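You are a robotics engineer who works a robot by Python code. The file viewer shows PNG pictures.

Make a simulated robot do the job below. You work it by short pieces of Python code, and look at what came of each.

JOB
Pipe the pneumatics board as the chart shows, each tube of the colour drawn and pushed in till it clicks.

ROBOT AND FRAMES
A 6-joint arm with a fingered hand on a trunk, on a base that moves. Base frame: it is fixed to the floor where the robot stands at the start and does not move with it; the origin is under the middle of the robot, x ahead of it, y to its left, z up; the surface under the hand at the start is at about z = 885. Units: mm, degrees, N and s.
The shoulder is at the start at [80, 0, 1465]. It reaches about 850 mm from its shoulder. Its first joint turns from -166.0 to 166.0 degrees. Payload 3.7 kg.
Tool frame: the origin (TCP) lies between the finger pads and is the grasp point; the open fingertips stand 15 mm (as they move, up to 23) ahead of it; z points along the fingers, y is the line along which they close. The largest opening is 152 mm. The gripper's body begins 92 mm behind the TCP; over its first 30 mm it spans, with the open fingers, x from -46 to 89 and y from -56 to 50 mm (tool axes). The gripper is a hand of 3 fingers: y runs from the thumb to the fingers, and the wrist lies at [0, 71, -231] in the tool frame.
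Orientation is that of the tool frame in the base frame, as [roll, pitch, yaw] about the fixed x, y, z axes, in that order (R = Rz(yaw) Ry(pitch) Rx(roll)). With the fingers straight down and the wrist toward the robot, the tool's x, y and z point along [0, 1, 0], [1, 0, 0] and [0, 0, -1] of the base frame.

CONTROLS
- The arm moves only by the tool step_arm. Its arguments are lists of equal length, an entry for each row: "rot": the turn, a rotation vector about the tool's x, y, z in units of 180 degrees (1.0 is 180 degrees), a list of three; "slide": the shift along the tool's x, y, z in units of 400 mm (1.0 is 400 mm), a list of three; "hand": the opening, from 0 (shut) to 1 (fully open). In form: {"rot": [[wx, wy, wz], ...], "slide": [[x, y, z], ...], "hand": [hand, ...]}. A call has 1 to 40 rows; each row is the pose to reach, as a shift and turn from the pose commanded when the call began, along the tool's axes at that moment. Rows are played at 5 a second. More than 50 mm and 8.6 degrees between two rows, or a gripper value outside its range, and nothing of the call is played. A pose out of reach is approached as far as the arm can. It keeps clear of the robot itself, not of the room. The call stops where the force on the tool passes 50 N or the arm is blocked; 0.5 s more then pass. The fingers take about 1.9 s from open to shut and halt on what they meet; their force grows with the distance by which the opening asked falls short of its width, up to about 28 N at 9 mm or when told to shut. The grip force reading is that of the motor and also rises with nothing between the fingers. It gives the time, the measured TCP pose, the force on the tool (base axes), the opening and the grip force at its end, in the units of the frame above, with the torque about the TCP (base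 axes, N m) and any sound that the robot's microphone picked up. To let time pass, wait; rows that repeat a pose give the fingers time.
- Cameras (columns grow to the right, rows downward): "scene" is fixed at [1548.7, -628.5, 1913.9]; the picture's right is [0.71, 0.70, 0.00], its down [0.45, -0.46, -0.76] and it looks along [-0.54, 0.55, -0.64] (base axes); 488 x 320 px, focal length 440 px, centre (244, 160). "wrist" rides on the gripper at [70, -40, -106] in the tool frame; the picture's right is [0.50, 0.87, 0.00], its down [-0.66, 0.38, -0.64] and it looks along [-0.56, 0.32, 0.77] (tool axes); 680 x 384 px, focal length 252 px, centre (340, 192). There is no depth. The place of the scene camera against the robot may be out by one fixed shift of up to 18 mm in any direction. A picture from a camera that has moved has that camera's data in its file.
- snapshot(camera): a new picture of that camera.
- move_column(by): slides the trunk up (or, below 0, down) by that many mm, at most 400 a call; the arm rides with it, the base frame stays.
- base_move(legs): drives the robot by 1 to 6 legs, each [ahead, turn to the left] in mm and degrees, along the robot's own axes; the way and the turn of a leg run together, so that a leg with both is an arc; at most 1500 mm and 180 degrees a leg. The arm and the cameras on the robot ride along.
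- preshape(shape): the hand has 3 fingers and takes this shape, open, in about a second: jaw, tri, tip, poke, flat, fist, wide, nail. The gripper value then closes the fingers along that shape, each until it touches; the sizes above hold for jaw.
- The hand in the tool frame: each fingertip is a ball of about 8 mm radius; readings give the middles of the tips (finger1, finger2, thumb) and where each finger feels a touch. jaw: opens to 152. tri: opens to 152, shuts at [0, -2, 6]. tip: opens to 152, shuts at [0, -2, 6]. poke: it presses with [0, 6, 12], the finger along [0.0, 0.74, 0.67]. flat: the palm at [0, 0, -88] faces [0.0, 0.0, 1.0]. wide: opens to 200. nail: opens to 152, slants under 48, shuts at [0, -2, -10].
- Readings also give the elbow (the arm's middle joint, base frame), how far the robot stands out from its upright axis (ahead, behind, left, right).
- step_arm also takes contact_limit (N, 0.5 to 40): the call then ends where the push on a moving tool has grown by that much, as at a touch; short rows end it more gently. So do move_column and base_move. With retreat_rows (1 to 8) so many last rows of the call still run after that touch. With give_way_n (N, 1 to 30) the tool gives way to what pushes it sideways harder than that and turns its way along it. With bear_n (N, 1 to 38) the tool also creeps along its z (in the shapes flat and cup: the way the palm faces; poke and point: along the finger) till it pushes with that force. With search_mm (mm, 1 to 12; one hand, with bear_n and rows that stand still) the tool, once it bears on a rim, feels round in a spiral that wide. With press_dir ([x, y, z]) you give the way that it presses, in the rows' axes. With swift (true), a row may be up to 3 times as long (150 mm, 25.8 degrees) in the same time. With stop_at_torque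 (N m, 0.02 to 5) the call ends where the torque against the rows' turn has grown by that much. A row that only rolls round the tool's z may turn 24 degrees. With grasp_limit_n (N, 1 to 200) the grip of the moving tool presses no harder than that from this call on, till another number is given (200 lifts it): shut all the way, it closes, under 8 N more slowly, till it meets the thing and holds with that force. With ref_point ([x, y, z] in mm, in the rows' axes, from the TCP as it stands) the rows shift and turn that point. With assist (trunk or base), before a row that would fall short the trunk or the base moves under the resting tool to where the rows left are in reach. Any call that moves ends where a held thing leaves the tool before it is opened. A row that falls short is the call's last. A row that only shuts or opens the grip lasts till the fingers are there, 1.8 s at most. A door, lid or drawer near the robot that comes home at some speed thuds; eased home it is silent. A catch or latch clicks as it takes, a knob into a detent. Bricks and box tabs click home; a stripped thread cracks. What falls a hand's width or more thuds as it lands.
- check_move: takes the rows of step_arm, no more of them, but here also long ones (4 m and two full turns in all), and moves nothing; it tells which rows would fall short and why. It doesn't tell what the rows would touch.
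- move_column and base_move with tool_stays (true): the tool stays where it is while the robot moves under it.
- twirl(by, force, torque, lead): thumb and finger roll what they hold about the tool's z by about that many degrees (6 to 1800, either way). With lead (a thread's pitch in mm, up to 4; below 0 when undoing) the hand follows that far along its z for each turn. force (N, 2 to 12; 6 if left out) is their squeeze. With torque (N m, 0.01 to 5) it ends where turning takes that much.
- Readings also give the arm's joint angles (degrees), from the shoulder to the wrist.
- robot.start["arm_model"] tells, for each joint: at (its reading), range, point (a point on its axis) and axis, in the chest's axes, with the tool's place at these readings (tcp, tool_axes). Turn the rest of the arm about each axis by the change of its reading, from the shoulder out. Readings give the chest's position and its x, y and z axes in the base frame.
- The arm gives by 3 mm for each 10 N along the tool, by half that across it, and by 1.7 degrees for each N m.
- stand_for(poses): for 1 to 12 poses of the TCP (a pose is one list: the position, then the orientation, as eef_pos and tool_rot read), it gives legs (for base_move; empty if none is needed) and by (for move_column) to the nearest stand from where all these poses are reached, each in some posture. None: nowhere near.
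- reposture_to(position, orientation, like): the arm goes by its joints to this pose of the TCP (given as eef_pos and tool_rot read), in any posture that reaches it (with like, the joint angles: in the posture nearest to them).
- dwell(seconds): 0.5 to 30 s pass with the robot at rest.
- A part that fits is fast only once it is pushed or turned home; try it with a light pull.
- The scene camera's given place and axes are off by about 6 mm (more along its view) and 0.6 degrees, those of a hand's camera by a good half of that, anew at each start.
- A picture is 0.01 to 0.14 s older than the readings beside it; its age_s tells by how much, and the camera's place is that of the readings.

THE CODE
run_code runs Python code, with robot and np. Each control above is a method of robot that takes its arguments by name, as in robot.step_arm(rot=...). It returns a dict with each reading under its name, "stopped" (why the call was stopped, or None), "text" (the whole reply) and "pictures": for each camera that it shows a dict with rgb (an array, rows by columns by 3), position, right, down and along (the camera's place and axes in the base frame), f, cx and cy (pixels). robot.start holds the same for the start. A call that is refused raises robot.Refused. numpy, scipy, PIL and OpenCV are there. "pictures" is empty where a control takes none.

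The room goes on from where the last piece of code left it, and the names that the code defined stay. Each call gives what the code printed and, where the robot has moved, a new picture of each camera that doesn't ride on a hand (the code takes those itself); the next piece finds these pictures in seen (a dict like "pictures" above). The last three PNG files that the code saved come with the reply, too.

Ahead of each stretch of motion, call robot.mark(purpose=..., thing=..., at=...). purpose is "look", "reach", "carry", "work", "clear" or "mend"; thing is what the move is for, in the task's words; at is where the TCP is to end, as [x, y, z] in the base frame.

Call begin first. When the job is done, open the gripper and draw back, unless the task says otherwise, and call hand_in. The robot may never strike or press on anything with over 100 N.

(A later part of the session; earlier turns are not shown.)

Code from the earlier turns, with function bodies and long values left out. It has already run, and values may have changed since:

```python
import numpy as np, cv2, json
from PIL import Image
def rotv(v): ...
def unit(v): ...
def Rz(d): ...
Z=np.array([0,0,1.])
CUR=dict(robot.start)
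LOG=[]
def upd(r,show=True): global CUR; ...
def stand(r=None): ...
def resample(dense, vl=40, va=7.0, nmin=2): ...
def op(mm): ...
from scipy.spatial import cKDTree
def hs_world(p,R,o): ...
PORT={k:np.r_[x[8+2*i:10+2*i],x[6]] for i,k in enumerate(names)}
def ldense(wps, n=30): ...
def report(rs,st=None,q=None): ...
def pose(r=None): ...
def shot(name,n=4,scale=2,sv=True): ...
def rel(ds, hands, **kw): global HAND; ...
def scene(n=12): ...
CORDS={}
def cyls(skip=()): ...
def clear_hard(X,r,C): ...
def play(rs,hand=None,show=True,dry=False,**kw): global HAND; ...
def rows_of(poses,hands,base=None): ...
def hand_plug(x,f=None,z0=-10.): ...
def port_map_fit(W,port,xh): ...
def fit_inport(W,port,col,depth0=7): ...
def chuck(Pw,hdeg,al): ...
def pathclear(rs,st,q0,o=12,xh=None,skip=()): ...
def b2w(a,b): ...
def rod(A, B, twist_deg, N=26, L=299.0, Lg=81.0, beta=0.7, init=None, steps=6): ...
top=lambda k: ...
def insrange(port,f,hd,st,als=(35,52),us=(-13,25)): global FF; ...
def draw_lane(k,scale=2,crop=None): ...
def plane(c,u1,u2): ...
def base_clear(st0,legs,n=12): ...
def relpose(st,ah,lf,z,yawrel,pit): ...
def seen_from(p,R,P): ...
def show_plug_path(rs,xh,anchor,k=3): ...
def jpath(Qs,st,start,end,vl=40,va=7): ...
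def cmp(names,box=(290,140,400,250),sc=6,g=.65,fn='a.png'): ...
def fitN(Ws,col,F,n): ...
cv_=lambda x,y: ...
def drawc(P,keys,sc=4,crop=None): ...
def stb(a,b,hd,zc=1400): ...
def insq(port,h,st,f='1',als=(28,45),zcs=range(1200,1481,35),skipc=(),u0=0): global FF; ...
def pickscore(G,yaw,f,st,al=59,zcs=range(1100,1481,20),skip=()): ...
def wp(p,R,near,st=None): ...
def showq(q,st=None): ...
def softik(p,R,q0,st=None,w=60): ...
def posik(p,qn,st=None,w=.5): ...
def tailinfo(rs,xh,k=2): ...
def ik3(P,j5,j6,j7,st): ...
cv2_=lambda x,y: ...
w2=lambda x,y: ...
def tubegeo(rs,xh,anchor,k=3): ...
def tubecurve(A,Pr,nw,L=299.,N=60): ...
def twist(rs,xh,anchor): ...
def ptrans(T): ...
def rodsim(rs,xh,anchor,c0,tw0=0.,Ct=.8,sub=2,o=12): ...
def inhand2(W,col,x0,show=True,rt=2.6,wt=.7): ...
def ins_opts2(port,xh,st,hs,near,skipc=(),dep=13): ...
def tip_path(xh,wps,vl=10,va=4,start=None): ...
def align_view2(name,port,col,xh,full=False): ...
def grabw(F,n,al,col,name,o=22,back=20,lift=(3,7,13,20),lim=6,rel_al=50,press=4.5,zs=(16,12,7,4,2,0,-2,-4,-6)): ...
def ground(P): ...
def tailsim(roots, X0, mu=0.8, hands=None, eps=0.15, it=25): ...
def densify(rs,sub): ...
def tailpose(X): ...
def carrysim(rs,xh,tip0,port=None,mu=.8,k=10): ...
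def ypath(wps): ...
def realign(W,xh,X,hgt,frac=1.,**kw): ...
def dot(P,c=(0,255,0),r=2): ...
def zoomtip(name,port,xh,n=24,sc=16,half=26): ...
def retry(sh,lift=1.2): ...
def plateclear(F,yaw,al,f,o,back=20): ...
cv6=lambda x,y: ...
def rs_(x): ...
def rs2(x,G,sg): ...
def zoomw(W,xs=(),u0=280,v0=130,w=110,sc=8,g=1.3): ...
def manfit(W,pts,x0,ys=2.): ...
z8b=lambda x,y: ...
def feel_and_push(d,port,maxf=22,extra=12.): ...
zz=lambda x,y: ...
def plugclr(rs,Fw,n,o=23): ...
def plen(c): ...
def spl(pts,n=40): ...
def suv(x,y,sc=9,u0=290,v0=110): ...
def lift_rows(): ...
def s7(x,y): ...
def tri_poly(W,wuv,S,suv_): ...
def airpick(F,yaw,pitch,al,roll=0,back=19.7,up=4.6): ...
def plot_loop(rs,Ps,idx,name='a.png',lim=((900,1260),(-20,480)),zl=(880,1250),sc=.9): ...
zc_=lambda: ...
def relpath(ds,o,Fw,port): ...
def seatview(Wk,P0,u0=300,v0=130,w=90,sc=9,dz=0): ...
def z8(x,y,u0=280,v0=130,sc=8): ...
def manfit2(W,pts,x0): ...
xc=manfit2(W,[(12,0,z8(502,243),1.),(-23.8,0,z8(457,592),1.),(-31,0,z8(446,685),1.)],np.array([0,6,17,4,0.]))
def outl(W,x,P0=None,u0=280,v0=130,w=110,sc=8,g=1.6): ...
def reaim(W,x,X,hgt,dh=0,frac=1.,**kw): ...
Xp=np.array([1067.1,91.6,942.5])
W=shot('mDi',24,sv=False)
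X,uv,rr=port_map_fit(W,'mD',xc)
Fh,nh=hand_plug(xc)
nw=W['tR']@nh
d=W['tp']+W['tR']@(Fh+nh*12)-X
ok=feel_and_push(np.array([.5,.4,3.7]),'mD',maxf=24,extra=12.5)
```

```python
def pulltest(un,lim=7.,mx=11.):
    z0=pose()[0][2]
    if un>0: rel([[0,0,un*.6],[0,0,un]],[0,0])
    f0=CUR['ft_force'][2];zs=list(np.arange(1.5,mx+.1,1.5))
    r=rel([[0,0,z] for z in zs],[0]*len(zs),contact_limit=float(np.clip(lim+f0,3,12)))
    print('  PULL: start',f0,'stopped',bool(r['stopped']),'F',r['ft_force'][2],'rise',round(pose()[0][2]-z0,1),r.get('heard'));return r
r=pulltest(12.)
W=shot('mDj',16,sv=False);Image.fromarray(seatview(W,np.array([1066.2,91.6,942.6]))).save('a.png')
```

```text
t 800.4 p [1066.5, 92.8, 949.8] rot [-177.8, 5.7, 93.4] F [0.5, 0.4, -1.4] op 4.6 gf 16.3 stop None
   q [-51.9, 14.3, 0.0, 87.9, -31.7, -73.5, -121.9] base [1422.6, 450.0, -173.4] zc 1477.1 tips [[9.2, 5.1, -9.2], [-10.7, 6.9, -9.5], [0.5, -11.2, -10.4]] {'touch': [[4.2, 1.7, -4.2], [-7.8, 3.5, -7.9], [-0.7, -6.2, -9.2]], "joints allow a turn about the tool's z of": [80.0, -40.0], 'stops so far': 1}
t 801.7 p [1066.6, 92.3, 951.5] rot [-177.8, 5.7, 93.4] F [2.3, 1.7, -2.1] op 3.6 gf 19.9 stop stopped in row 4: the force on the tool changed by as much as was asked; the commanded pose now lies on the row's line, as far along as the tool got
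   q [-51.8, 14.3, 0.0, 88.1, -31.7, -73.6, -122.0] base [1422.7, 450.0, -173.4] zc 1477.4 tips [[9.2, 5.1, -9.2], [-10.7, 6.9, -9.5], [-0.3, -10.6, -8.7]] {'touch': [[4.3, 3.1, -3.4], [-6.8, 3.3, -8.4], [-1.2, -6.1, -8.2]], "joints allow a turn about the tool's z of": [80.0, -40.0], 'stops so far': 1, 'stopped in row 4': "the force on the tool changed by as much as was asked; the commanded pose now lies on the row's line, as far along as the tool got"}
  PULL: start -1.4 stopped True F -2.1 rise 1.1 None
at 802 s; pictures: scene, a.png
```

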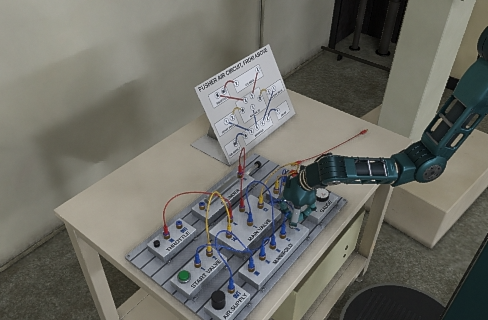

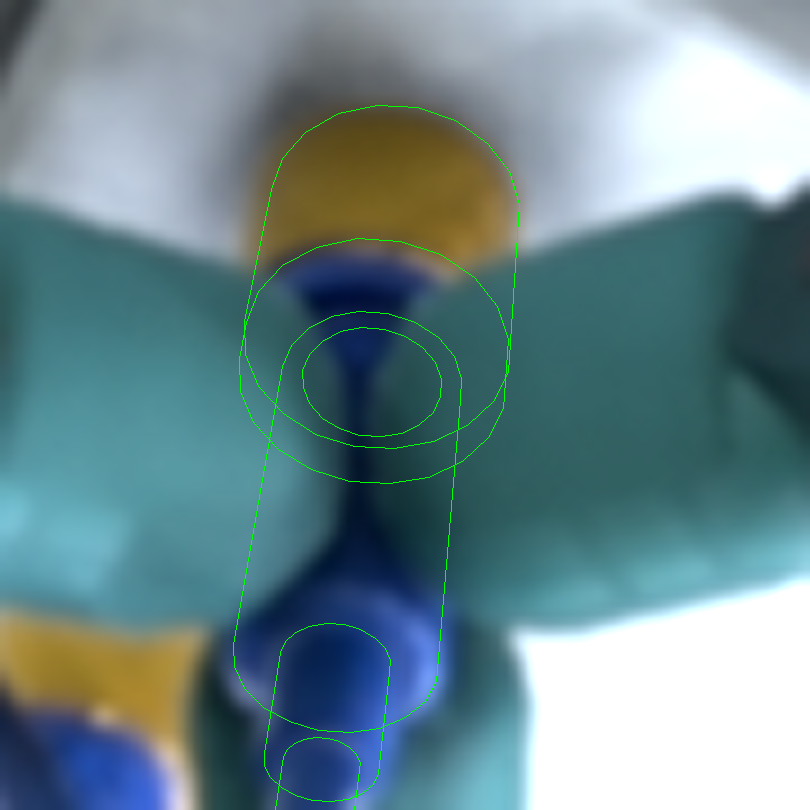

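```python
z0=pose()[0][2]
r=rel([[0,0,3],[0,0,5],[0,0,5],[0,0,5]],[0]*4);print(r['mean force'],pose()[0][2]-z0)
W=shot('mDk',16,sv=False);Image.fromarray(seatview(W,np.array([1066.2,91.6,942.6]))).save('a.png')
```

```text
t 802.5 p [1066.6, 92.4, 952.2] rot [-178.0, 5.7, 93.5] F [1.3, 1.9, -8.6] op 3.0 gf 19.8 stop None
   q [-51.8, 14.4, 0.0, 88.4, -31.6, -74.1, -122.4] base [1422.7, 450.0, -173.4] zc 1477.2 tips [[9.2, 5.1, -9.2], [-10.7, 6.9, -9.5], [-0.3, -10.6, -8.7]] {'mean force': [2.07, 2.01, -9.34], 'touch': [[3.7, 2.4, -2.8], [-6.9, 2.8, -7.6], [-0.6, -6.6, -9.0]], "joints allow a turn about the tool's z of": [80.0, -40.0], 'stops so far': 1}
[2.07, 2.01, -9.34] 1.3837077172064483
at 803 s; pictures: scene, a.png
```

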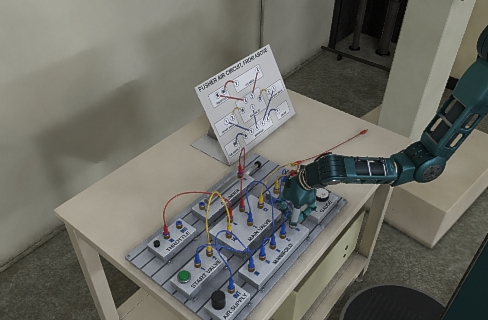

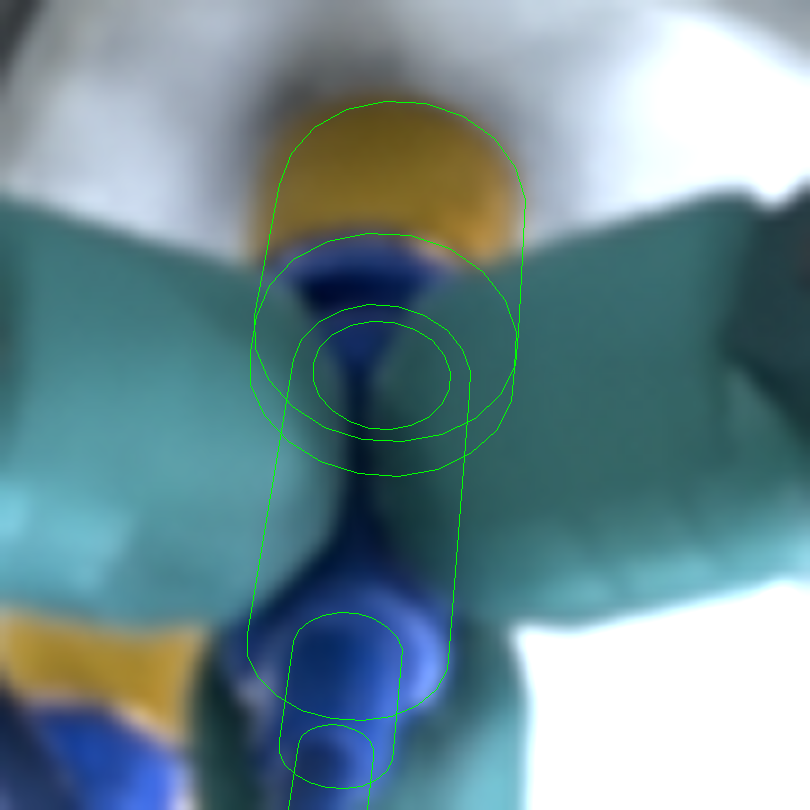

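```python
ds=np.array([(0,0,0),(0,0,1),(3,4,2),(11,13,5),(30,21,10),(56,22,20),(80,14,40)],float)
relpath(ds,26,np.array([1066.2,91.6,942.6]),'mD')
```

```text
plug [6.4, 6.1, 5.8, 5.6, 5.5, 4.5, 3.8, 3.5, 3.8, 3.3, 4.5, 7.0, 9.0, 10.6, 10.1, 11.5, 14.7, 17.7, 22.3, 28.1, 34.6]
[(10, 20, -2, 31), (10, 20, -3, 31), (15, 20, 0, 31), (28, 20, 8, 31), (38, 9, -1, 5), (49, 0, 6, 5), (67, 2, 32, 5)]
rows 7 err 0.0 margin 26.0 J4min 89.0 |J6|min 74.0 dq 6 elbow z 1142 chart 321 qend [ -62.    7.    0.  107.  -35.  -89. -120.]
at 803 s; pictures: none, as the robot has not moved
```

```python
robot.mark(purpose='clear',thing='blue tube end',at=(pose()[0]+ds[-1]).tolist())
r=rel(ds-[0,0,4],[op(18)]+[op(27)]*6)
W=shot('mDl',8,sv=False);S=scene()
Image.fromarray(np.clip(W['rgb'].astype(float)*1.2,0,255).astype(np.uint8)).resize((1360,768)).save('a.png')
Image.fromarray(cv2.resize(S['rgb'][150:270,220:350],None,fx=9,fy=9,interpolation=cv2.INTER_CUBIC)).save('b.png')
```

```text
t 804.5 p [1145.6, 107.3, 990.7] rot [-177.7, 6.0, 93.4] F [0.1, 0.9, -0.2] op 27.5 gf 0.0 stop None
   q [-62.3, 7.5, 0.0, 106.7, -35.3, -88.9, -120.1] base [1422.7, 450.0, -173.4] zc 1477.3 tips [[18.6, 12.0, -9.7], [-18.7, 11.4, -10.6], [0.6, -22.0, -9.9]] {"joints allow a turn about the tool's z of": [40.0, -50.0], 'stops so far': 1}
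at 805 s; pictures: scene, a.png, b.png
```

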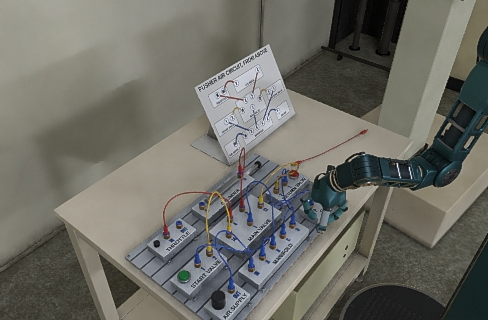

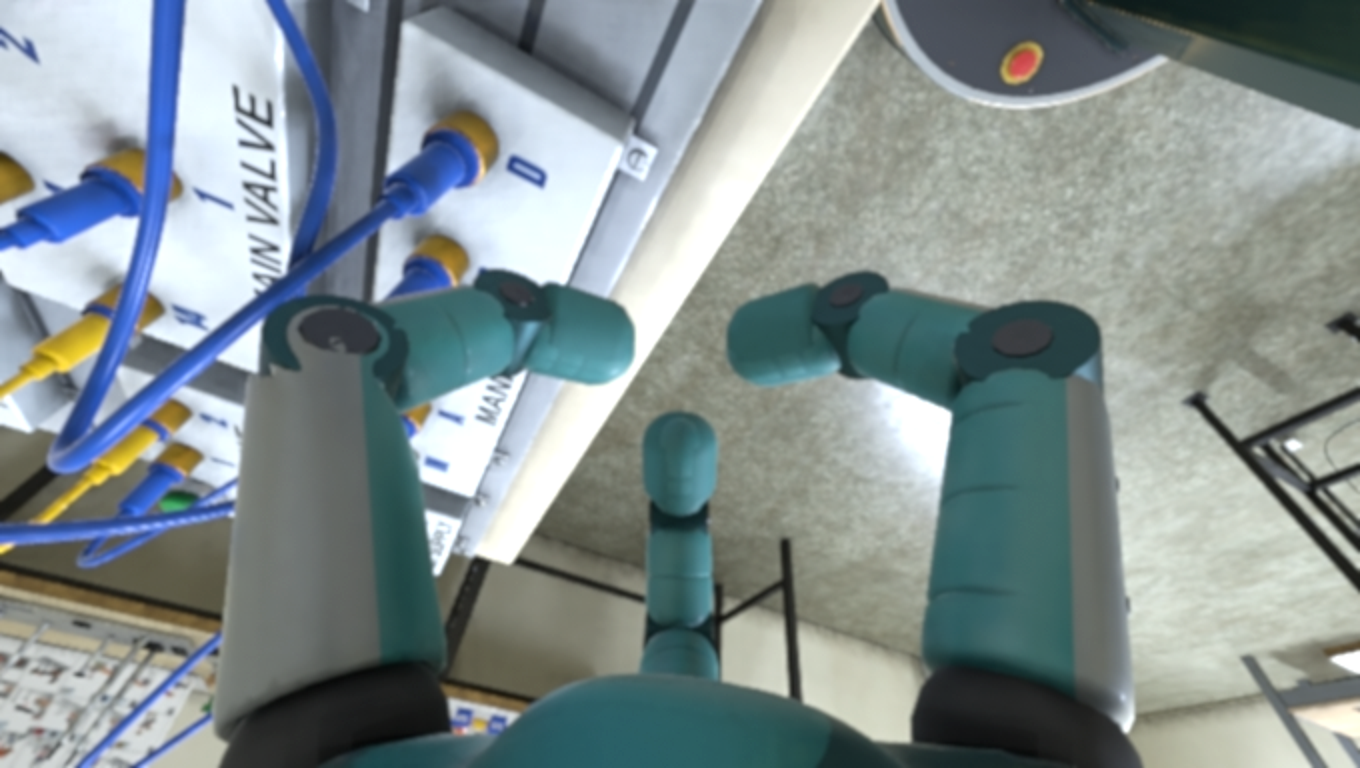

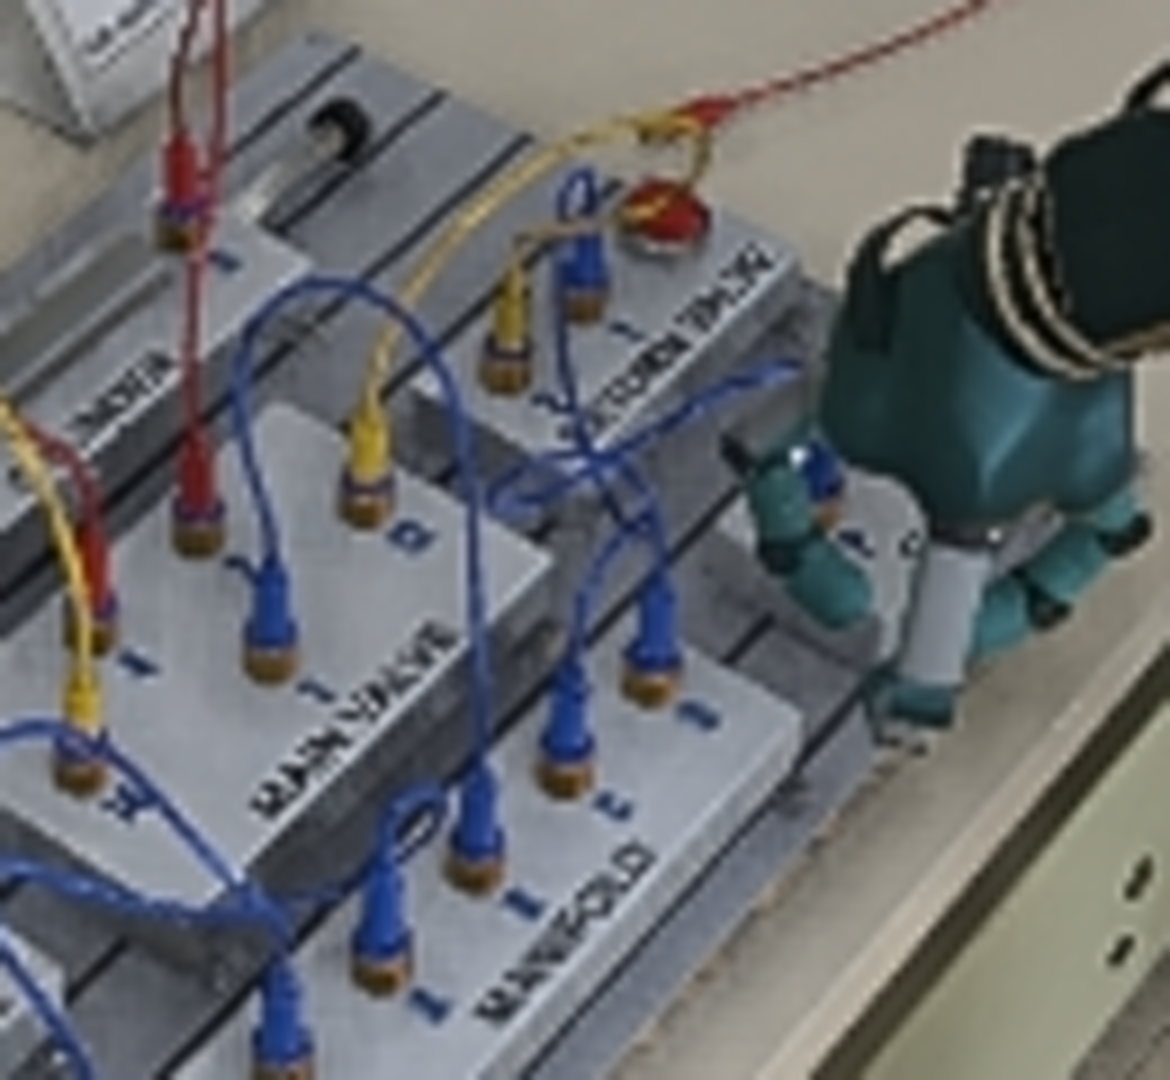

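```python
def s9(x,y): return (220+(x+.5)/9-.5,150+(y+.5)/9-.5)
TA=tri_poly(W,[(190,105),(160,132),(130,155),(90,188),(50,222),(30,233)],S,[s9(*a) for a in [(660,560),(655,505),(620,468),(580,455),(530,470),(495,505)]])
TB=tri_poly(W,[(35,220),(55,180),(72,130),(80,70),(85,0)],S,[s9(*a) for a in [(495,505),(520,505),(600,460),(700,410),(795,368)]])
T5=tri_poly(W,[(137,0),(155,35),(165,70),(160,105),(148,132)],S,[s9(*a) for a in [(575,660),(585,590),(620,535),(645,522),(610,490),(575,440),(560,330)]])
```

```text
(190, 105) [1067.   93.  981.] 1.9 149.0
(160, 132) [1064.   86. 1000.] 0.09 141.0
(130, 155) [1062.   84. 1017.] 0.11 133.0
(90, 188) [1058.   75. 1031.] 0.09 134.0
(50, 222) [1053.   64. 1043.] 0.02 140.0
(30, 233) [1048.   56. 1046.] 0.07 148.0
(35, 220) [1037.   36. 1033.] 0.33 174.0
(55, 180) [1049.   76. 1034.] 0.01 135.0
(72, 130) [1062.  115. 1040.] 0.09 97.0
(80, 70) [1058.  126. 1031.] 0.03 97.0
(85, 0) [1052.  138. 1019.] 0.03 102.0
(137, 0) [1032.  117.  966.] 0.12 161.0
(155, 35) [1033.   98.  952.] 0.06 180.0
(165, 70) [1040.   83.  952.] 0.07 185.0
(160, 105) [1048.   73.  969.] 0.15 176.0
(148, 132) [1053.   70.  988.] 0.04 164.0
at 805 s; pictures: none, as the robot has not moved
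```

```python
CORDS['B4']=spl([PORT['gP']+31*Z,(1056,184,998),(1054,160,1016),(1050,125,1028),(1046,85,1034),(1042,56,1040),(1050,58,1046),(1058,75,1031),(1064,86,1003),PORT['mD']+31*Z])
CORDS['B5']=spl([(934,212,974),(934,211,992),(940,200,992),(962,178,972),(1000,145,955),(1030,112,955),(1043,85,968),(1054,68,990),(1066,50,994),(1071,42.7,974)])
print(plen(CORDS['B4']),plen(CORDS['B5']))
Image.fromarray(drawc(S,['B4','B5','B3','Y2'],sc=9,crop=(220,150,350,270))).save('b.png')
Image.fromarray(drawc(W,['B4','B5','B3'],sc=2)).save('a.png')
for i,l in enumerate(LOG):
    P=np.array(l['eef_pos'])
    if l['ft_force'][2]<-1.7 and 940<P[2]<985:
        k=min(PORT,key=lambda k:np.linalg.norm(PORT[k][:2]-P[:2]));print(k,l['clock'],P[2],l['ft_force'],(l.get('mean force') or [0,0,None])[2],'prev',LOG[i-1].get('heard'),str(l['stopped'])[:16])
fr=np.array([l['ft_force'] for l in LOG if l['eef_pos'][2]>1000]);print(fr.mean(0),fr.std(0))
```

```text
263.1518700126066 278.71922567474275
st2 75.3 949.2 [1.3, 0.6, -6.4] -6.23 prev snap None
m14 102.6 947.2 [-1.2, -1.1, -4.9] -4.35 prev snap None
thIN 143.7 951.8 [2.3, -1.9, -8.6] -8.57 prev snap None
m4 185.7 950.9 [-1.1, 1.8, -6.1] -6.36 prev None None
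m1 221.5 951.2 [4.3, -1.8, -5.5] -6.44 prev None None
mB 291.6 952.5 [4.3, 0.4, -8.0] -7.97 prev None None
st1 319.8 957.8 [0.8, -0.6, -3.5] None prev None stopped in row 7
st1 323.0 949.7 [1.3, -0.5, -4.7] None prev snap None
mIN 373.1 953.2 [3.0, 0.4, -7.7] -7.71 prev None None
mA 414.4 952.2 [0.8, -2.0, -7.7] -8.46 prev None None
aOUT 443.0 950.2 [0.4, -0.8, -6.9] -6.78 prev None None
cyB 498.9 953.9 [1.6, -0.4, -8.7] -8.64 prev None None
m2 538.3 971.7 [0.7, -0.3, -2.6] None prev None stopped in row 7
m2 542.2 967.4 [1.1, 1.4, -6.5] -6.17 prev None None
re2 588.6 951.7 [-2.0, 1.1, -1.9] None prev snap None
re2 589.9 954.1 [-0.5, 0.9, -7.4] -8.1 prev None None
m12 619.0 961.0 [0.6, 0.0, -2.6] None prev None stopped in row 8
m12 624.7 952.7 [1.8, 1.1, -8.3] -7.74 prev None None
re1 669.0 952.0 [-0.9, 2.6, -3.9] None prev snap None
re1 670.3 952.1 [0.3, 1.5, -7.5] -6.56 prev None None
mC 695.7 959.7 [0.6, 0.5, -3.7] None prev None stopped in row 8
gP 759.2 952.2 [2.8, -0.7, -3.0] -3.26 prev snap None
mD 784.5 956.6 [0.9, -0.4, -1.8] None prev None stopped in row 9
mD 791.5 949.4 [1.8, 2.3, -2.5] -1.02 prev snap None
mD 792.7 957.3 [2.6, 3.1, -3.1] -2.18 prev None None
mD 797.2 956.9 [0.7, 0.7, -3.7] None prev None stopped in row 7
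mD 801.7 951.5 [2.3, 1.7, -2.1] None prev None stopped in row 4
mD 802.5 952.2 [1.3, 1.9, -8.6] -9.34 prev None None
[-0.07777778 -0.03650794 -0.06349206] [0.49294851 0.49451005 0.51649047]
at 805 s; pictures: b.png, a.png
```

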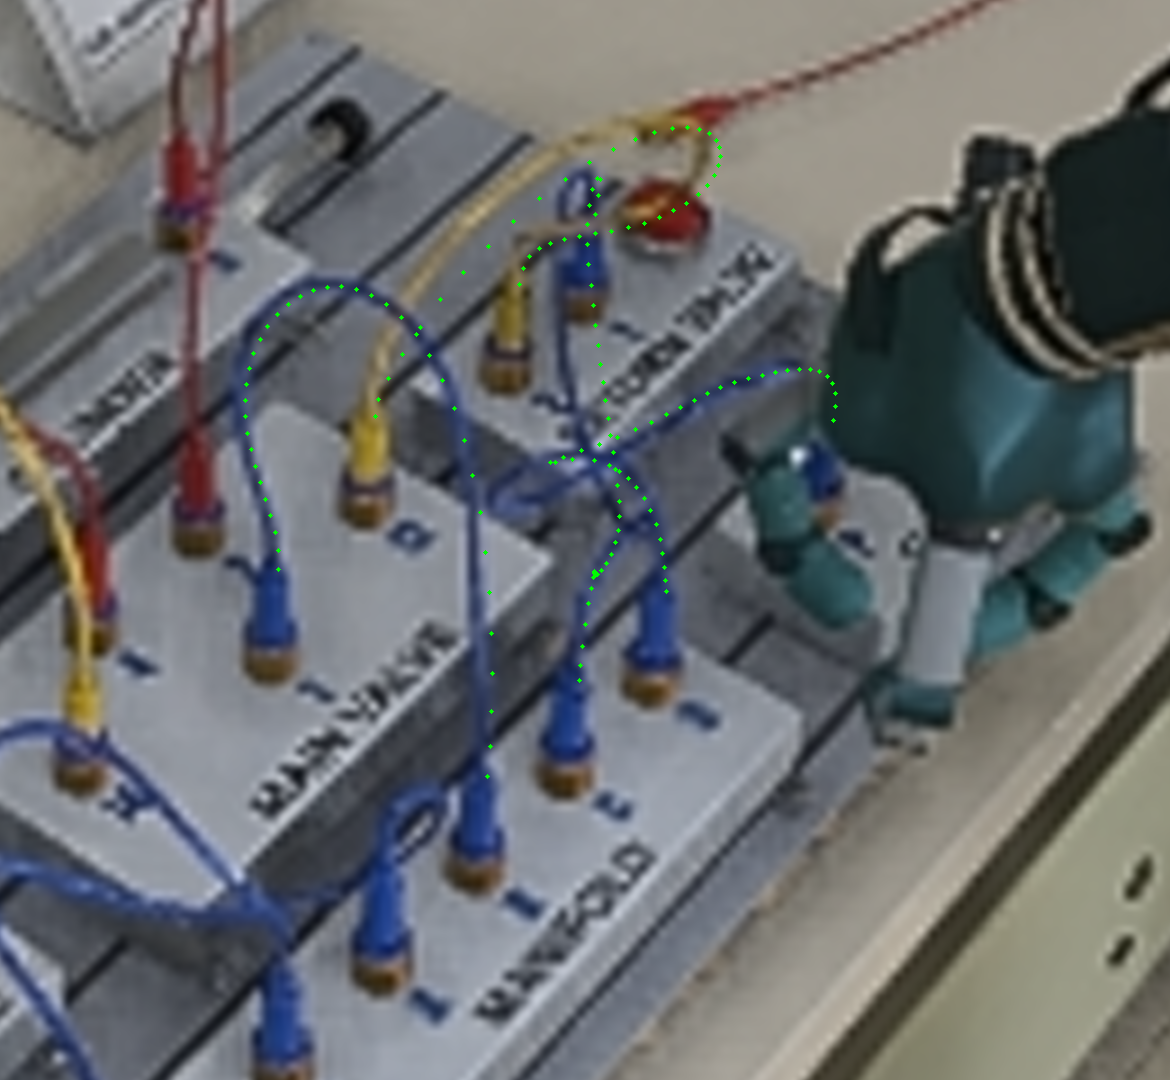

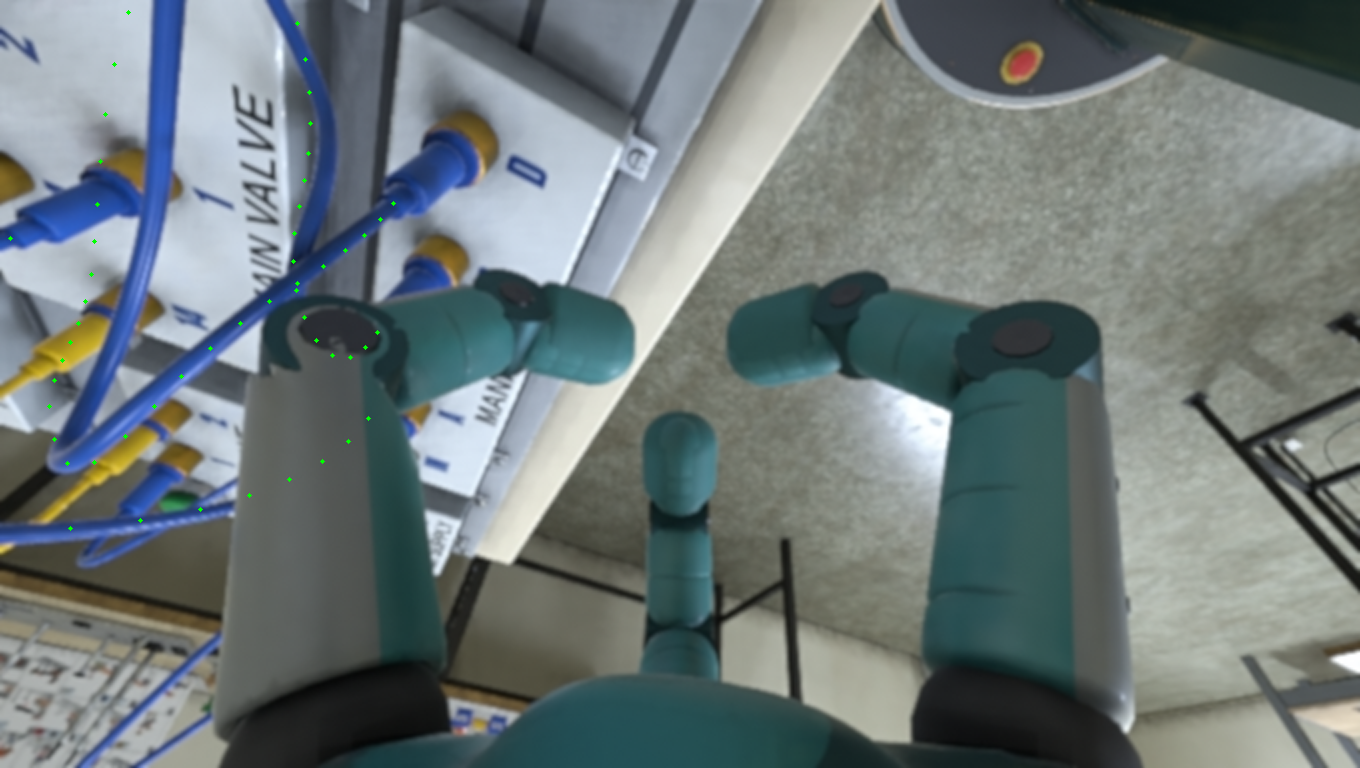

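```python
def pathchk(rs,o,port,Fw,skipc=()):
    C=cyls(skip=(port,));out=[];ck={k:[] for k in CORDS};D=densify(rs,3)
    print('plug',np.round(plugclr(D,Fw,-Z,o),0).astype(int).tolist())
    for pp,RR in D:
        X_,r_=hs_world(pp,RR,o);c=clear_hard(X_,r_,C);out.append(round(c.min()))
        for k in CORDS: ck[k].append(round((cKDTree(CORDS[k]).query(X_)[0]-r_).min()))
    print('hard',out)
    for k,v in ck.items():
        if min(v)<8: print(k,v)
    return report(rs)
PC=np.array([1071.4,42.2,954.3]);pC,RC=chuck(PC,246,8);print(pC)
ea=np.array([np.cos(np.radians(5.7)),np.sin(np.radians(5.7)),0]);eb=np.cross(Z,ea)
wp=[(pC+ea*84+eb*36+Z*22,RC),(pC+ea*72+eb*25+Z*8,RC),(pC+ea*40+eb*24+Z*3,RC),(pC+ea*16+eb*21+Z*1,RC),(pC+ea*6+eb*10,RC),(pC,RC)]
rsC=resample(ldense([pose()]+wp),14,5);pathchk(rsC,24,'mC',np.array([1071.4,42.2,942.6]))
```

```text
[1071.17357769   41.69144715  950.33892604]
plug [60, 58, 57, 55, 53, 51, 49, 47, 45, 43, 41, 39, 36, 34, 31, 29, 27, 25, 23, 21, 20, 19, 18, 17, 16, 14, 13, 12, 12, 12, 11, 11, 11, 11, 10, 10, 10, 10, 9, 9, 9, 7, 6, 5, 4, 4, 4, 4, 5, 6, 6]
hard [42, 41, 40, 39, 39, 38, 37, 37, 36, 35, 34, 33, 31, 30, 28, 27, 25, 24, 22, 20, 19, 17, 16, 15, 14, 13, 12, 11, 10, 10, 10, 10, 10, 11, 11, 11, 12, 13, 14, 14, 15, 14, 13, 13, 12, 11, 11, 11, 10, 10, 9]
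B3 [83, 82, 81, 80, 78, 77, 75, 74, 73, 71, 70, 69, 67, 66, 64, 63, 61, 60, 59, 58, 57, 56, 55, 54, 53, 52, 52, 51, 50, 49, 48, 46, 46, 45, 43, 41, 39, 36, 34, 32, 30, 27, 25, 22, 20, 18, 15, 12, 10, 8, 6]
B5 [54, 52, 50, 49, 47, 45, 44, 42, 40, 39, 37, 34, 32, 30, 27, 25, 22, 20, 17, 15, 13, 11, 9, 7, 5, 3, 1, -1, -4, -6, -7, -7, -5, -4, -3, -2, 0, 1, 3, 5, 7, 10, 12, 14, 13, 13, 13, 13, 14, 15, 15]
B4 [29, 28, 27, 26, 25, 24, 23, 22, 21, 21, 20, 19, 18, 16, 15, 14, 13, 11, 9, 8, 7, 6, 5, 4, 3, 2, 0, -1, -2, -4, -5, -6, -5, -7, -9, -9, -7, -5, -5, -7, -9, -8, -10, -9, -9, -11, -12, -13, -15, -15, -15]
rows 12 err 0.0 margin 27.0 J4min 80.0 |J6|min 70.0 dq 4 elbow z 1143 chart 346 qend [ -56.   19.    0.   80.  -34.  -70. -118.]
at 805 s; pictures: none, as the robot has not moved
```

```python
robot.mark(purpose='reach',thing='blue tube end in port mC',at=pC.tolist())
r=play(rsC,op(24),contact_limit=5)
W=shot('mCt',16,sv=False)
X,Fw,n=fit_inport(W,'mC','blue',depth0=11.5)
print(W['tp'],Fw,n,'port in tool',W['tR'].T@(X+Z*14-W['tp']))
Image.fromarray(np.clip(W['rgb'].astype(float)*1.1,0,255).astype(np.uint8)).resize((1360,768)).save('b.png')
```

```text
rows 12 err 0.0 margin 27.0 J4min 80.0 |J6|min 70.0 dq 4 elbow z 1143 chart 346 qend [ -56.   19.    0.   80.  -34.  -70. -118.]
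t 810.3 p [1070.5, 41.2, 948.0] rot [-176.0, 6.8, 96.1] F [1.0, -0.7, -0.5] op 23.4 gf 0.1 stop None
   q [-56.1, 20.2, 0.0, 78.1, -34.4, -69.5, -117.2] base [1422.7, 450.0, -173.4] zc 1477.3 tips [[17.0, 10.5, -9.6], [-18.4, 9.7, -10.7], [0.1, -19.6, -10.0]] {"joints allow a turn about the tool's z of": [300.0, -40.0], 'stops so far': 1}
 port [1070.3   42.2  942. ] depth 4.5 n [ 0.054  0.046 -0.998]
[1069.23835629   40.51120805  946.67550973] [1069.88731229   41.88870793  949.50608446] [ 0.05377936  0.04579754 -0.99750206] port in tool [ 0.47860766  0.56439783 -9.51512674]
at 810 s; pictures: scene, a.png, b.png
```

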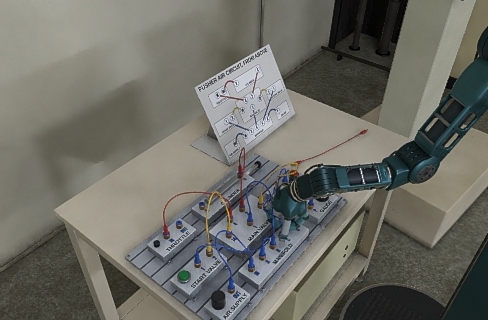

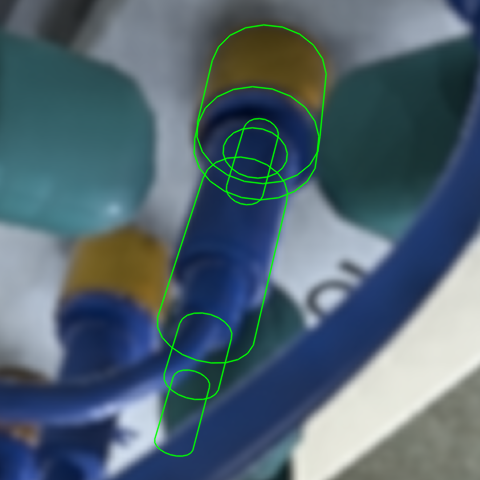

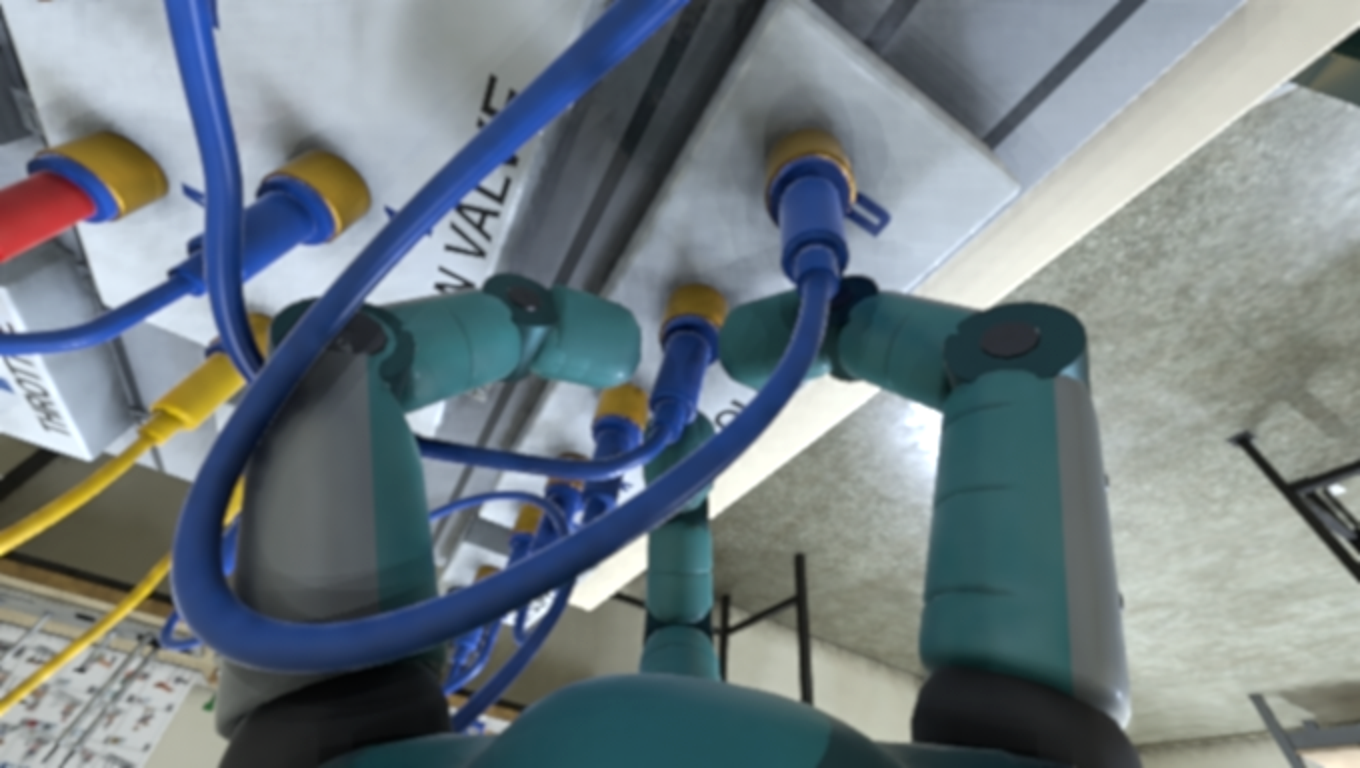

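```python
sh=W['tR']@np.array([1.6,1.1,0]);sh[2]=2.5
robot.mark(purpose='work',thing='light pull on blue tube end in port mC',at=(pose()[0]+sh).tolist())
r=rel([sh,sh],[op(16),0],grasp_limit_n=20)
def steadypull(u=4.):
    z0=pose()[0][2];f0=CUR['ft_force'][2]
    r=rel([[0,0,u*.6],[0,0,u],[0,0,u],[0,0,u]],[0]*4);print('  PULL',r['mean force'],'rise',round(pose()[0][2]-z0,1),r.get('heard'));return r['mean force'][2],pose()[0][2]-z0
if all(t is not None for t in r.get('touch',[None])):
    f,u=steadypull(4.5)
W=shot('mCu',16,sv=False);Image.fromarray(seatview(W,np.array([1070.8,42.3,942.6]))).save('a.png')
```

```text
t 812.0 p [1071.2, 44.7, 951.8] rot [-176.2, 6.7, 96.0] F [1.7, 1.8, -0.6] op 7.3 gf 15.1 stop None
   q [-56.0, 19.8, 0.0, 79.4, -34.1, -70.4, -117.8] base [1422.7, 450.0, -173.4] zc 1476.4 tips [[8.6, 4.6, -9.9], [-10.9, 7.2, -9.8], [-0.3, -11.9, -9.9]] {'touch': [[3.9, 2.4, -3.1], [-7.5, 2.7, -8.1], [-0.7, -7.4, -11.4]], "joints allow a turn about the tool's z of": [300.0, -40.0], 'stops so far': 1}
t 812.9 p [1070.4, 44.1, 952.2] rot [-176.2, 6.5, 96.0] F [1.5, 2.0, -8.0] op 6.1 gf 19.9 stop None
   q [-56.0, 19.8, 0.0, 79.9, -34.0, -70.9, -118.2] base [1422.7, 450.0, -173.4] zc 1477.4 tips [[8.6, 4.6, -9.9], [-11.1, 7.6, -8.6], [-0.3, -11.9, -9.9]] {'mean force': [1.69, 1.73, -7.19], 'touch': [[2.9, 1.9, -2.9], [-6.5, 3.6, -8.2], [-1.3, -6.4, -10.7]], "joints allow a turn about the tool's z of": [300.0, -40.0], 'stops so far': 1}
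  PULL [1.69, 1.73, -7.19] rise 1.2 None
at 813 s; pictures: scene, a.png
```

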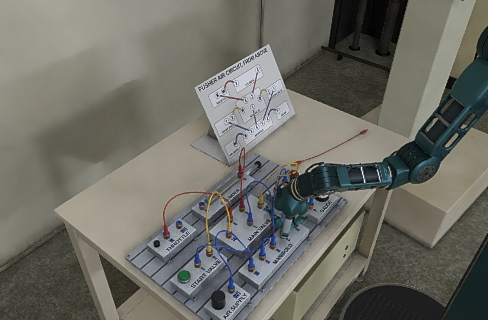

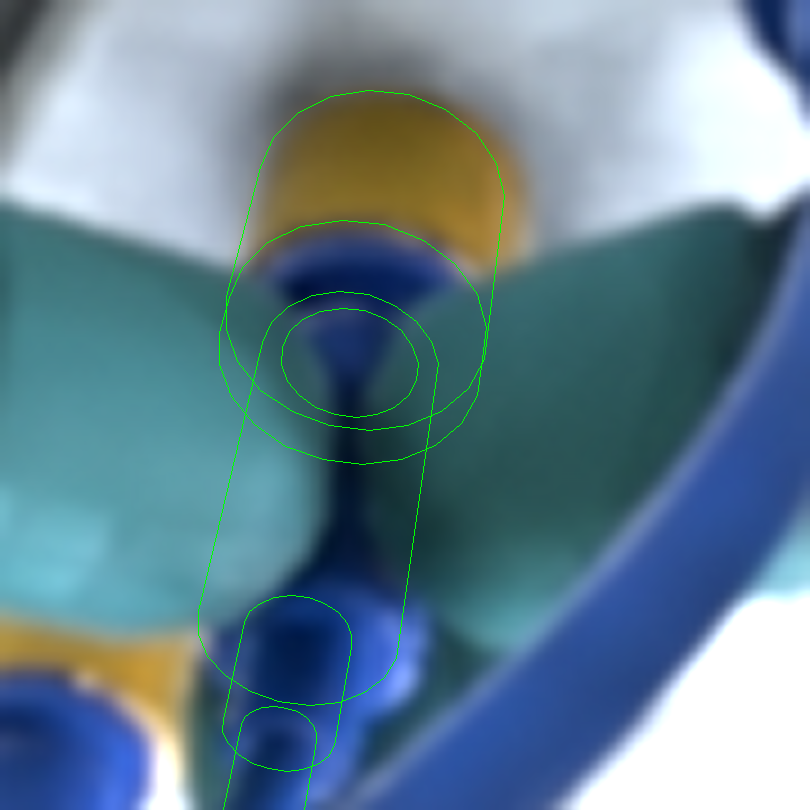

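```python
p,R=pose();p=p-[0,0,1]
PG=np.array([1056.6,189.6,955.5]);pG,RG_=chuck(PG,228,9);Rm=chuck(PG,238,9)[1]
hh=Rz(228)@[1,0,0]
wp=[(p+ea*6+eb*9,R),(p+ea*16+eb*20+Z*1,R),(p+ea*40+eb*23+Z*3,R),(p+ea*74+eb*25+Z*7,R),(np.array([1160,110,964.]),R),(np.array([1155,180,966.]),Rm),(np.array([1125,222,963.]),RG_),(np.array([1088,218,957.]),RG_),(pG-hh*14+Z*1.5,RG_),(pG,RG_)]
rs1=resample(ldense([(p,R)]+wp[:4]),14,5);rs2=resample(ldense(wp[3:8]),28,5);rs3=resample(ldense(wp[7:]),11,5)
pathchk(rs1,24,'mC',np.array([1070.8,42.3,942.6]));print()
pathchk(rs2+rs3,24,'gP',np.array([1056.6,189.6,942.6]))
```

```text
plug [3, 3, 4, 4, 6, 7, 7, 8, 9, 10, 12, 11, 11, 12, 12, 12, 12, 13, 13, 14, 15, 16, 17, 19, 20, 21, 22, 23, 24, 25, 26, 27]
hard [11, 11, 12, 13, 13, 13, 15, 15, 14, 13, 11, 10, 10, 9, 10, 9, 9, 8, 9, 9, 10, 11, 12, 12, 14, 15, 16, 18, 19, 21, 23, 24]
B5 [13, 13, 13, 13, 13, 11, 8, 6, 4, 1, -1, -2, -3, -4, -5, -5, -6, -5, -3, -1, 1, 3, 6, 8, 10, 11, 13, 15, 17, 18, 20, 22]
B4 [-12, -11, -10, -8, -10, -9, -8, -8, -6, -4, -6, -8, -9, -8, -6, -7, -7, -6, -4, -2, -2, 0, 1, 2, 2, 3, 4, 6, 8, 9, 11, 13]
rows 8 err 0.0 margin 35.0 J4min 82.0 |J6|min 72.0 dq 4 elbow z 1146 chart 346 qend [ -64.    9.    0.   96.  -37.  -80. -115.]

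plug [72, 72, 72, 73, 74, 74, 75, 76, 77, 78, 78, 75, 73, 70, 68, 66, 63, 61, 59, 57, 55, 53, 51, 49, 47, 46, 44, 43, 42, 41, 39, 38, 37, 36, 36, 36, 36, 36, 36, 36, 36, 36, 36, 36, 37, 38, 39, 40, 40, 38, 38, 37, 36, 36, 35, 35, 34, 33, 32, 31, 30, 29, 28, 26, 25, 24, 23, 21, 19, 17, 16, 14, 12, 11, 9, 8, 7, 6, 5, 4, 4, 4, 4, 5, 6]
hard [28, 29, 30, 32, 33, 34, 36, 38, 40, 42, 43, 44, 46, 47, 49, 51, 52, 53, 53, 54, 55, 56, 56, 55, 54, 54, 53, 53, 53, 53, 53, 53, 52, 52, 52, 52, 52, 52, 52, 51, 51, 51, 50, 50, 49, 47, 45, 43, 41, 39, 38, 36, 35, 33, 32, 31, 30, 29, 28, 27, 26, 25, 24, 23, 22, 22, 21, 20, 20, 20, 20, 21, 21, 21, 22, 23, 22, 22, 22, 21, 21, 21, 21, 21, 21]
rows 15 err 0.0 margin 29.0 J4min 100.0 |J6|min 78.0 dq 6 elbow z 1134 chart 306 qend [ -44.    2.    0.  103.  -36.  -78. -115.]
at 813 s; pictures: none, as the robot has not moved
```

```python
robot.mark(purpose='clear',thing='blue tube end in port mC',at=rs1[-1][0].tolist())
rs=[(p,R),(p,R)]+rs1
r=upd(robot.step_arm(**rows_of(rs,[op(18)]+[op(24)]*(len(rs)-1),(p+[0,0,4.3],R))))
assert not r['stopped']
robot.mark(purpose='reach',thing='blue tube end in gauge port P',at=pG.tolist())
r=play(rs2+rs3,op(24))
W=shot('gPt',16,sv=False)
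X,uv,rr=port_map_fit(W,'gP',np.array([0,6,15,9,0.]));print(X,W['tp'],'port in tool',W['tR'].T@(X+Z*14-W['tp']))
Image.fromarray(seatview(W,X)).save('a.png')
Image.fromarray(np.clip(W['rgb'].astype(float)*1.1,0,255).astype(np.uint8)).resize((1360,768)).save('b.png')
```

```text
t 815.7 p [1140.8, 76.9, 958.1] rot [-176.2, 6.8, 96.0] F [-0.2, 1.1, 0.1] op 25.0 gf 0.0 stop None
   q [-63.7, 9.7, 0.0, 95.5, -36.5, -79.6, -115.0] base [1422.7, 450.0, -173.4] zc 1477.3 tips [[18.4, 9.6, -10.2], [-17.6, 10.0, -10.6], [0.3, -21.0, -10.7]] {"joints allow a turn about the tool's z of": [60.0, -50.0], 'stops so far': 1}
rows 15 err 0.0 margin 29.0 J4min 100.0 |J6|min 78.0 dq 6 elbow z 1134 chart 306 qend [ -44.    2.    0.  103.  -36.  -78. -115.]
t 819.1 p [1054.8, 189.8, 952.8] rot [-175.3, 7.7, 78.8] F [1.0, 0.2, 0.3] op 25.0 gf 0.0 stop None
   q [-44.6, 2.7, 0.0, 102.8, -36.2, -77.9, -116.0] base [1422.7, 450.0, -173.4] zc 1477.3 tips [[18.4, 9.6, -10.2], [-17.6, 10.0, -10.6], [0.3, -21.0, -10.7]] {"joints allow a turn about the tool's z of": [60.0, -40.0], 'stops so far': 1}
[1055.94102378  189.95578877  942.35730927] [1054.68960307  190.6010767   952.0004747 ] port in tool [-0.97030062  0.99364524 -4.36298562]
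at 819 s; pictures: scene, a.png, b.png
```

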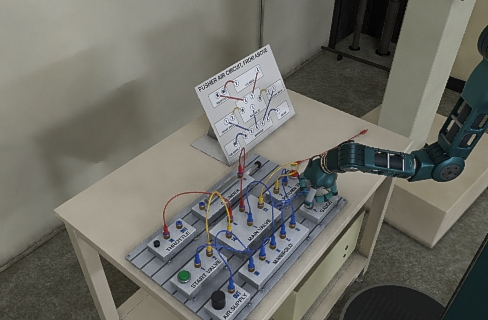

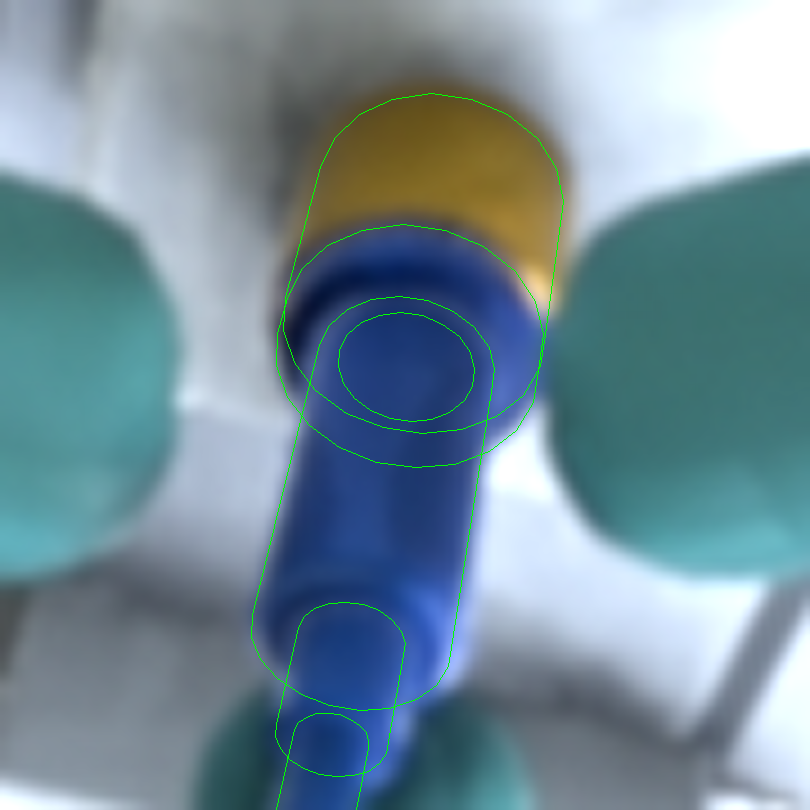

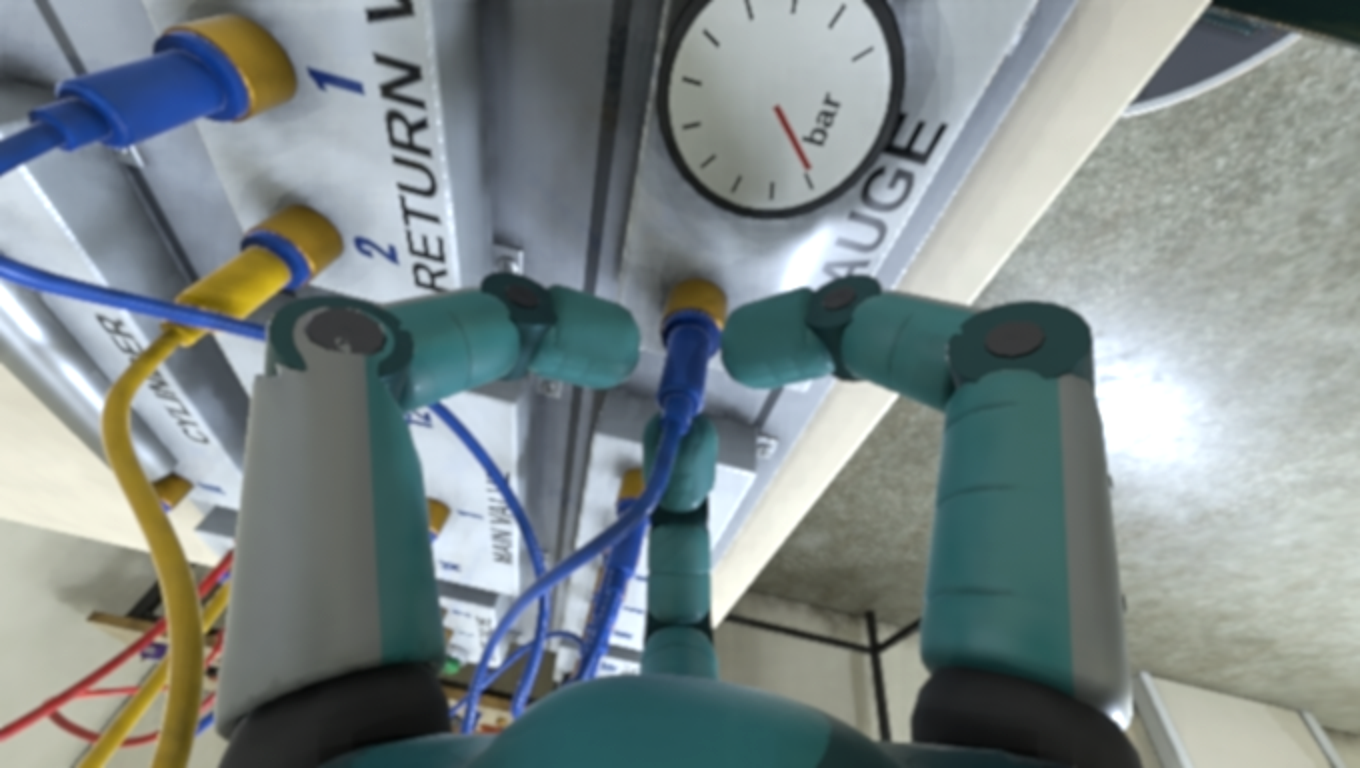

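```python
sh=W['tR']@np.array([.8,1.8,0]);sh[2]=-1.2
robot.mark(purpose='work',thing='light pull on blue tube end in gauge port P',at=(pose()[0]+sh).tolist())
r=rel([sh,sh],[op(16),0],grasp_limit_n=20)
if all(t is not None for t in r.get('touch',[None])):
    f,u=steadypull(4.7)
W=shot('gPu',16,sv=False);Image.fromarray(seatview(W,np.array([1056.2,190.3,942.6]))).save('a.png')
```

```text
t 820.6 p [1057.1, 190.2, 950.6] rot [-175.3, 7.7, 78.8] F [0.8, 0.2, -0.2] op 8.3 gf 13.9 stop None
   q [-44.8, 2.4, 0.0, 103.0, -36.3, -77.9, -115.6] base [1422.7, 450.0, -173.4] zc 1477.3 tips [[9.4, 4.9, -10.4], [-10.4, 5.2, -9.6], [0.4, -13.4, -10.3]] {'touch': [[4.5, 1.7, -4.3], [-7.5, 2.9, -8.8], [-0.8, -6.8, -10.3]], "joints allow a turn about the tool's z of": [60.0, -40.0], 'stops so far': 1}
t 821.5 p [1057.8, 190.1, 953.0] rot [-175.3, 7.4, 78.8] F [2.7, 2.5, -9.1] op 6.6 gf 20.1 stop None
   q [-44.8, 2.5, 0.0, 103.3, -36.2, -78.4, -116.0] base [1422.7, 450.0, -173.4] zc 1477.2 tips [[9.4, 4.9, -10.4], [-10.4, 5.2, -9.6], [0.7, -12.8, -9.9]] {'mean force': [1.87, 1.34, -8.64], 'touch': [[3.3, 1.7, -3.5], [-6.8, 3.1, -7.9], [-0.8, -7.1, -10.1]], "joints allow a turn about the tool's z of": [60.0, -40.0], 'stops so far': 1}
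  PULL [1.87, 1.34, -8.64] rise 0.7 None
at 822 s; pictures: scene, a.png
```

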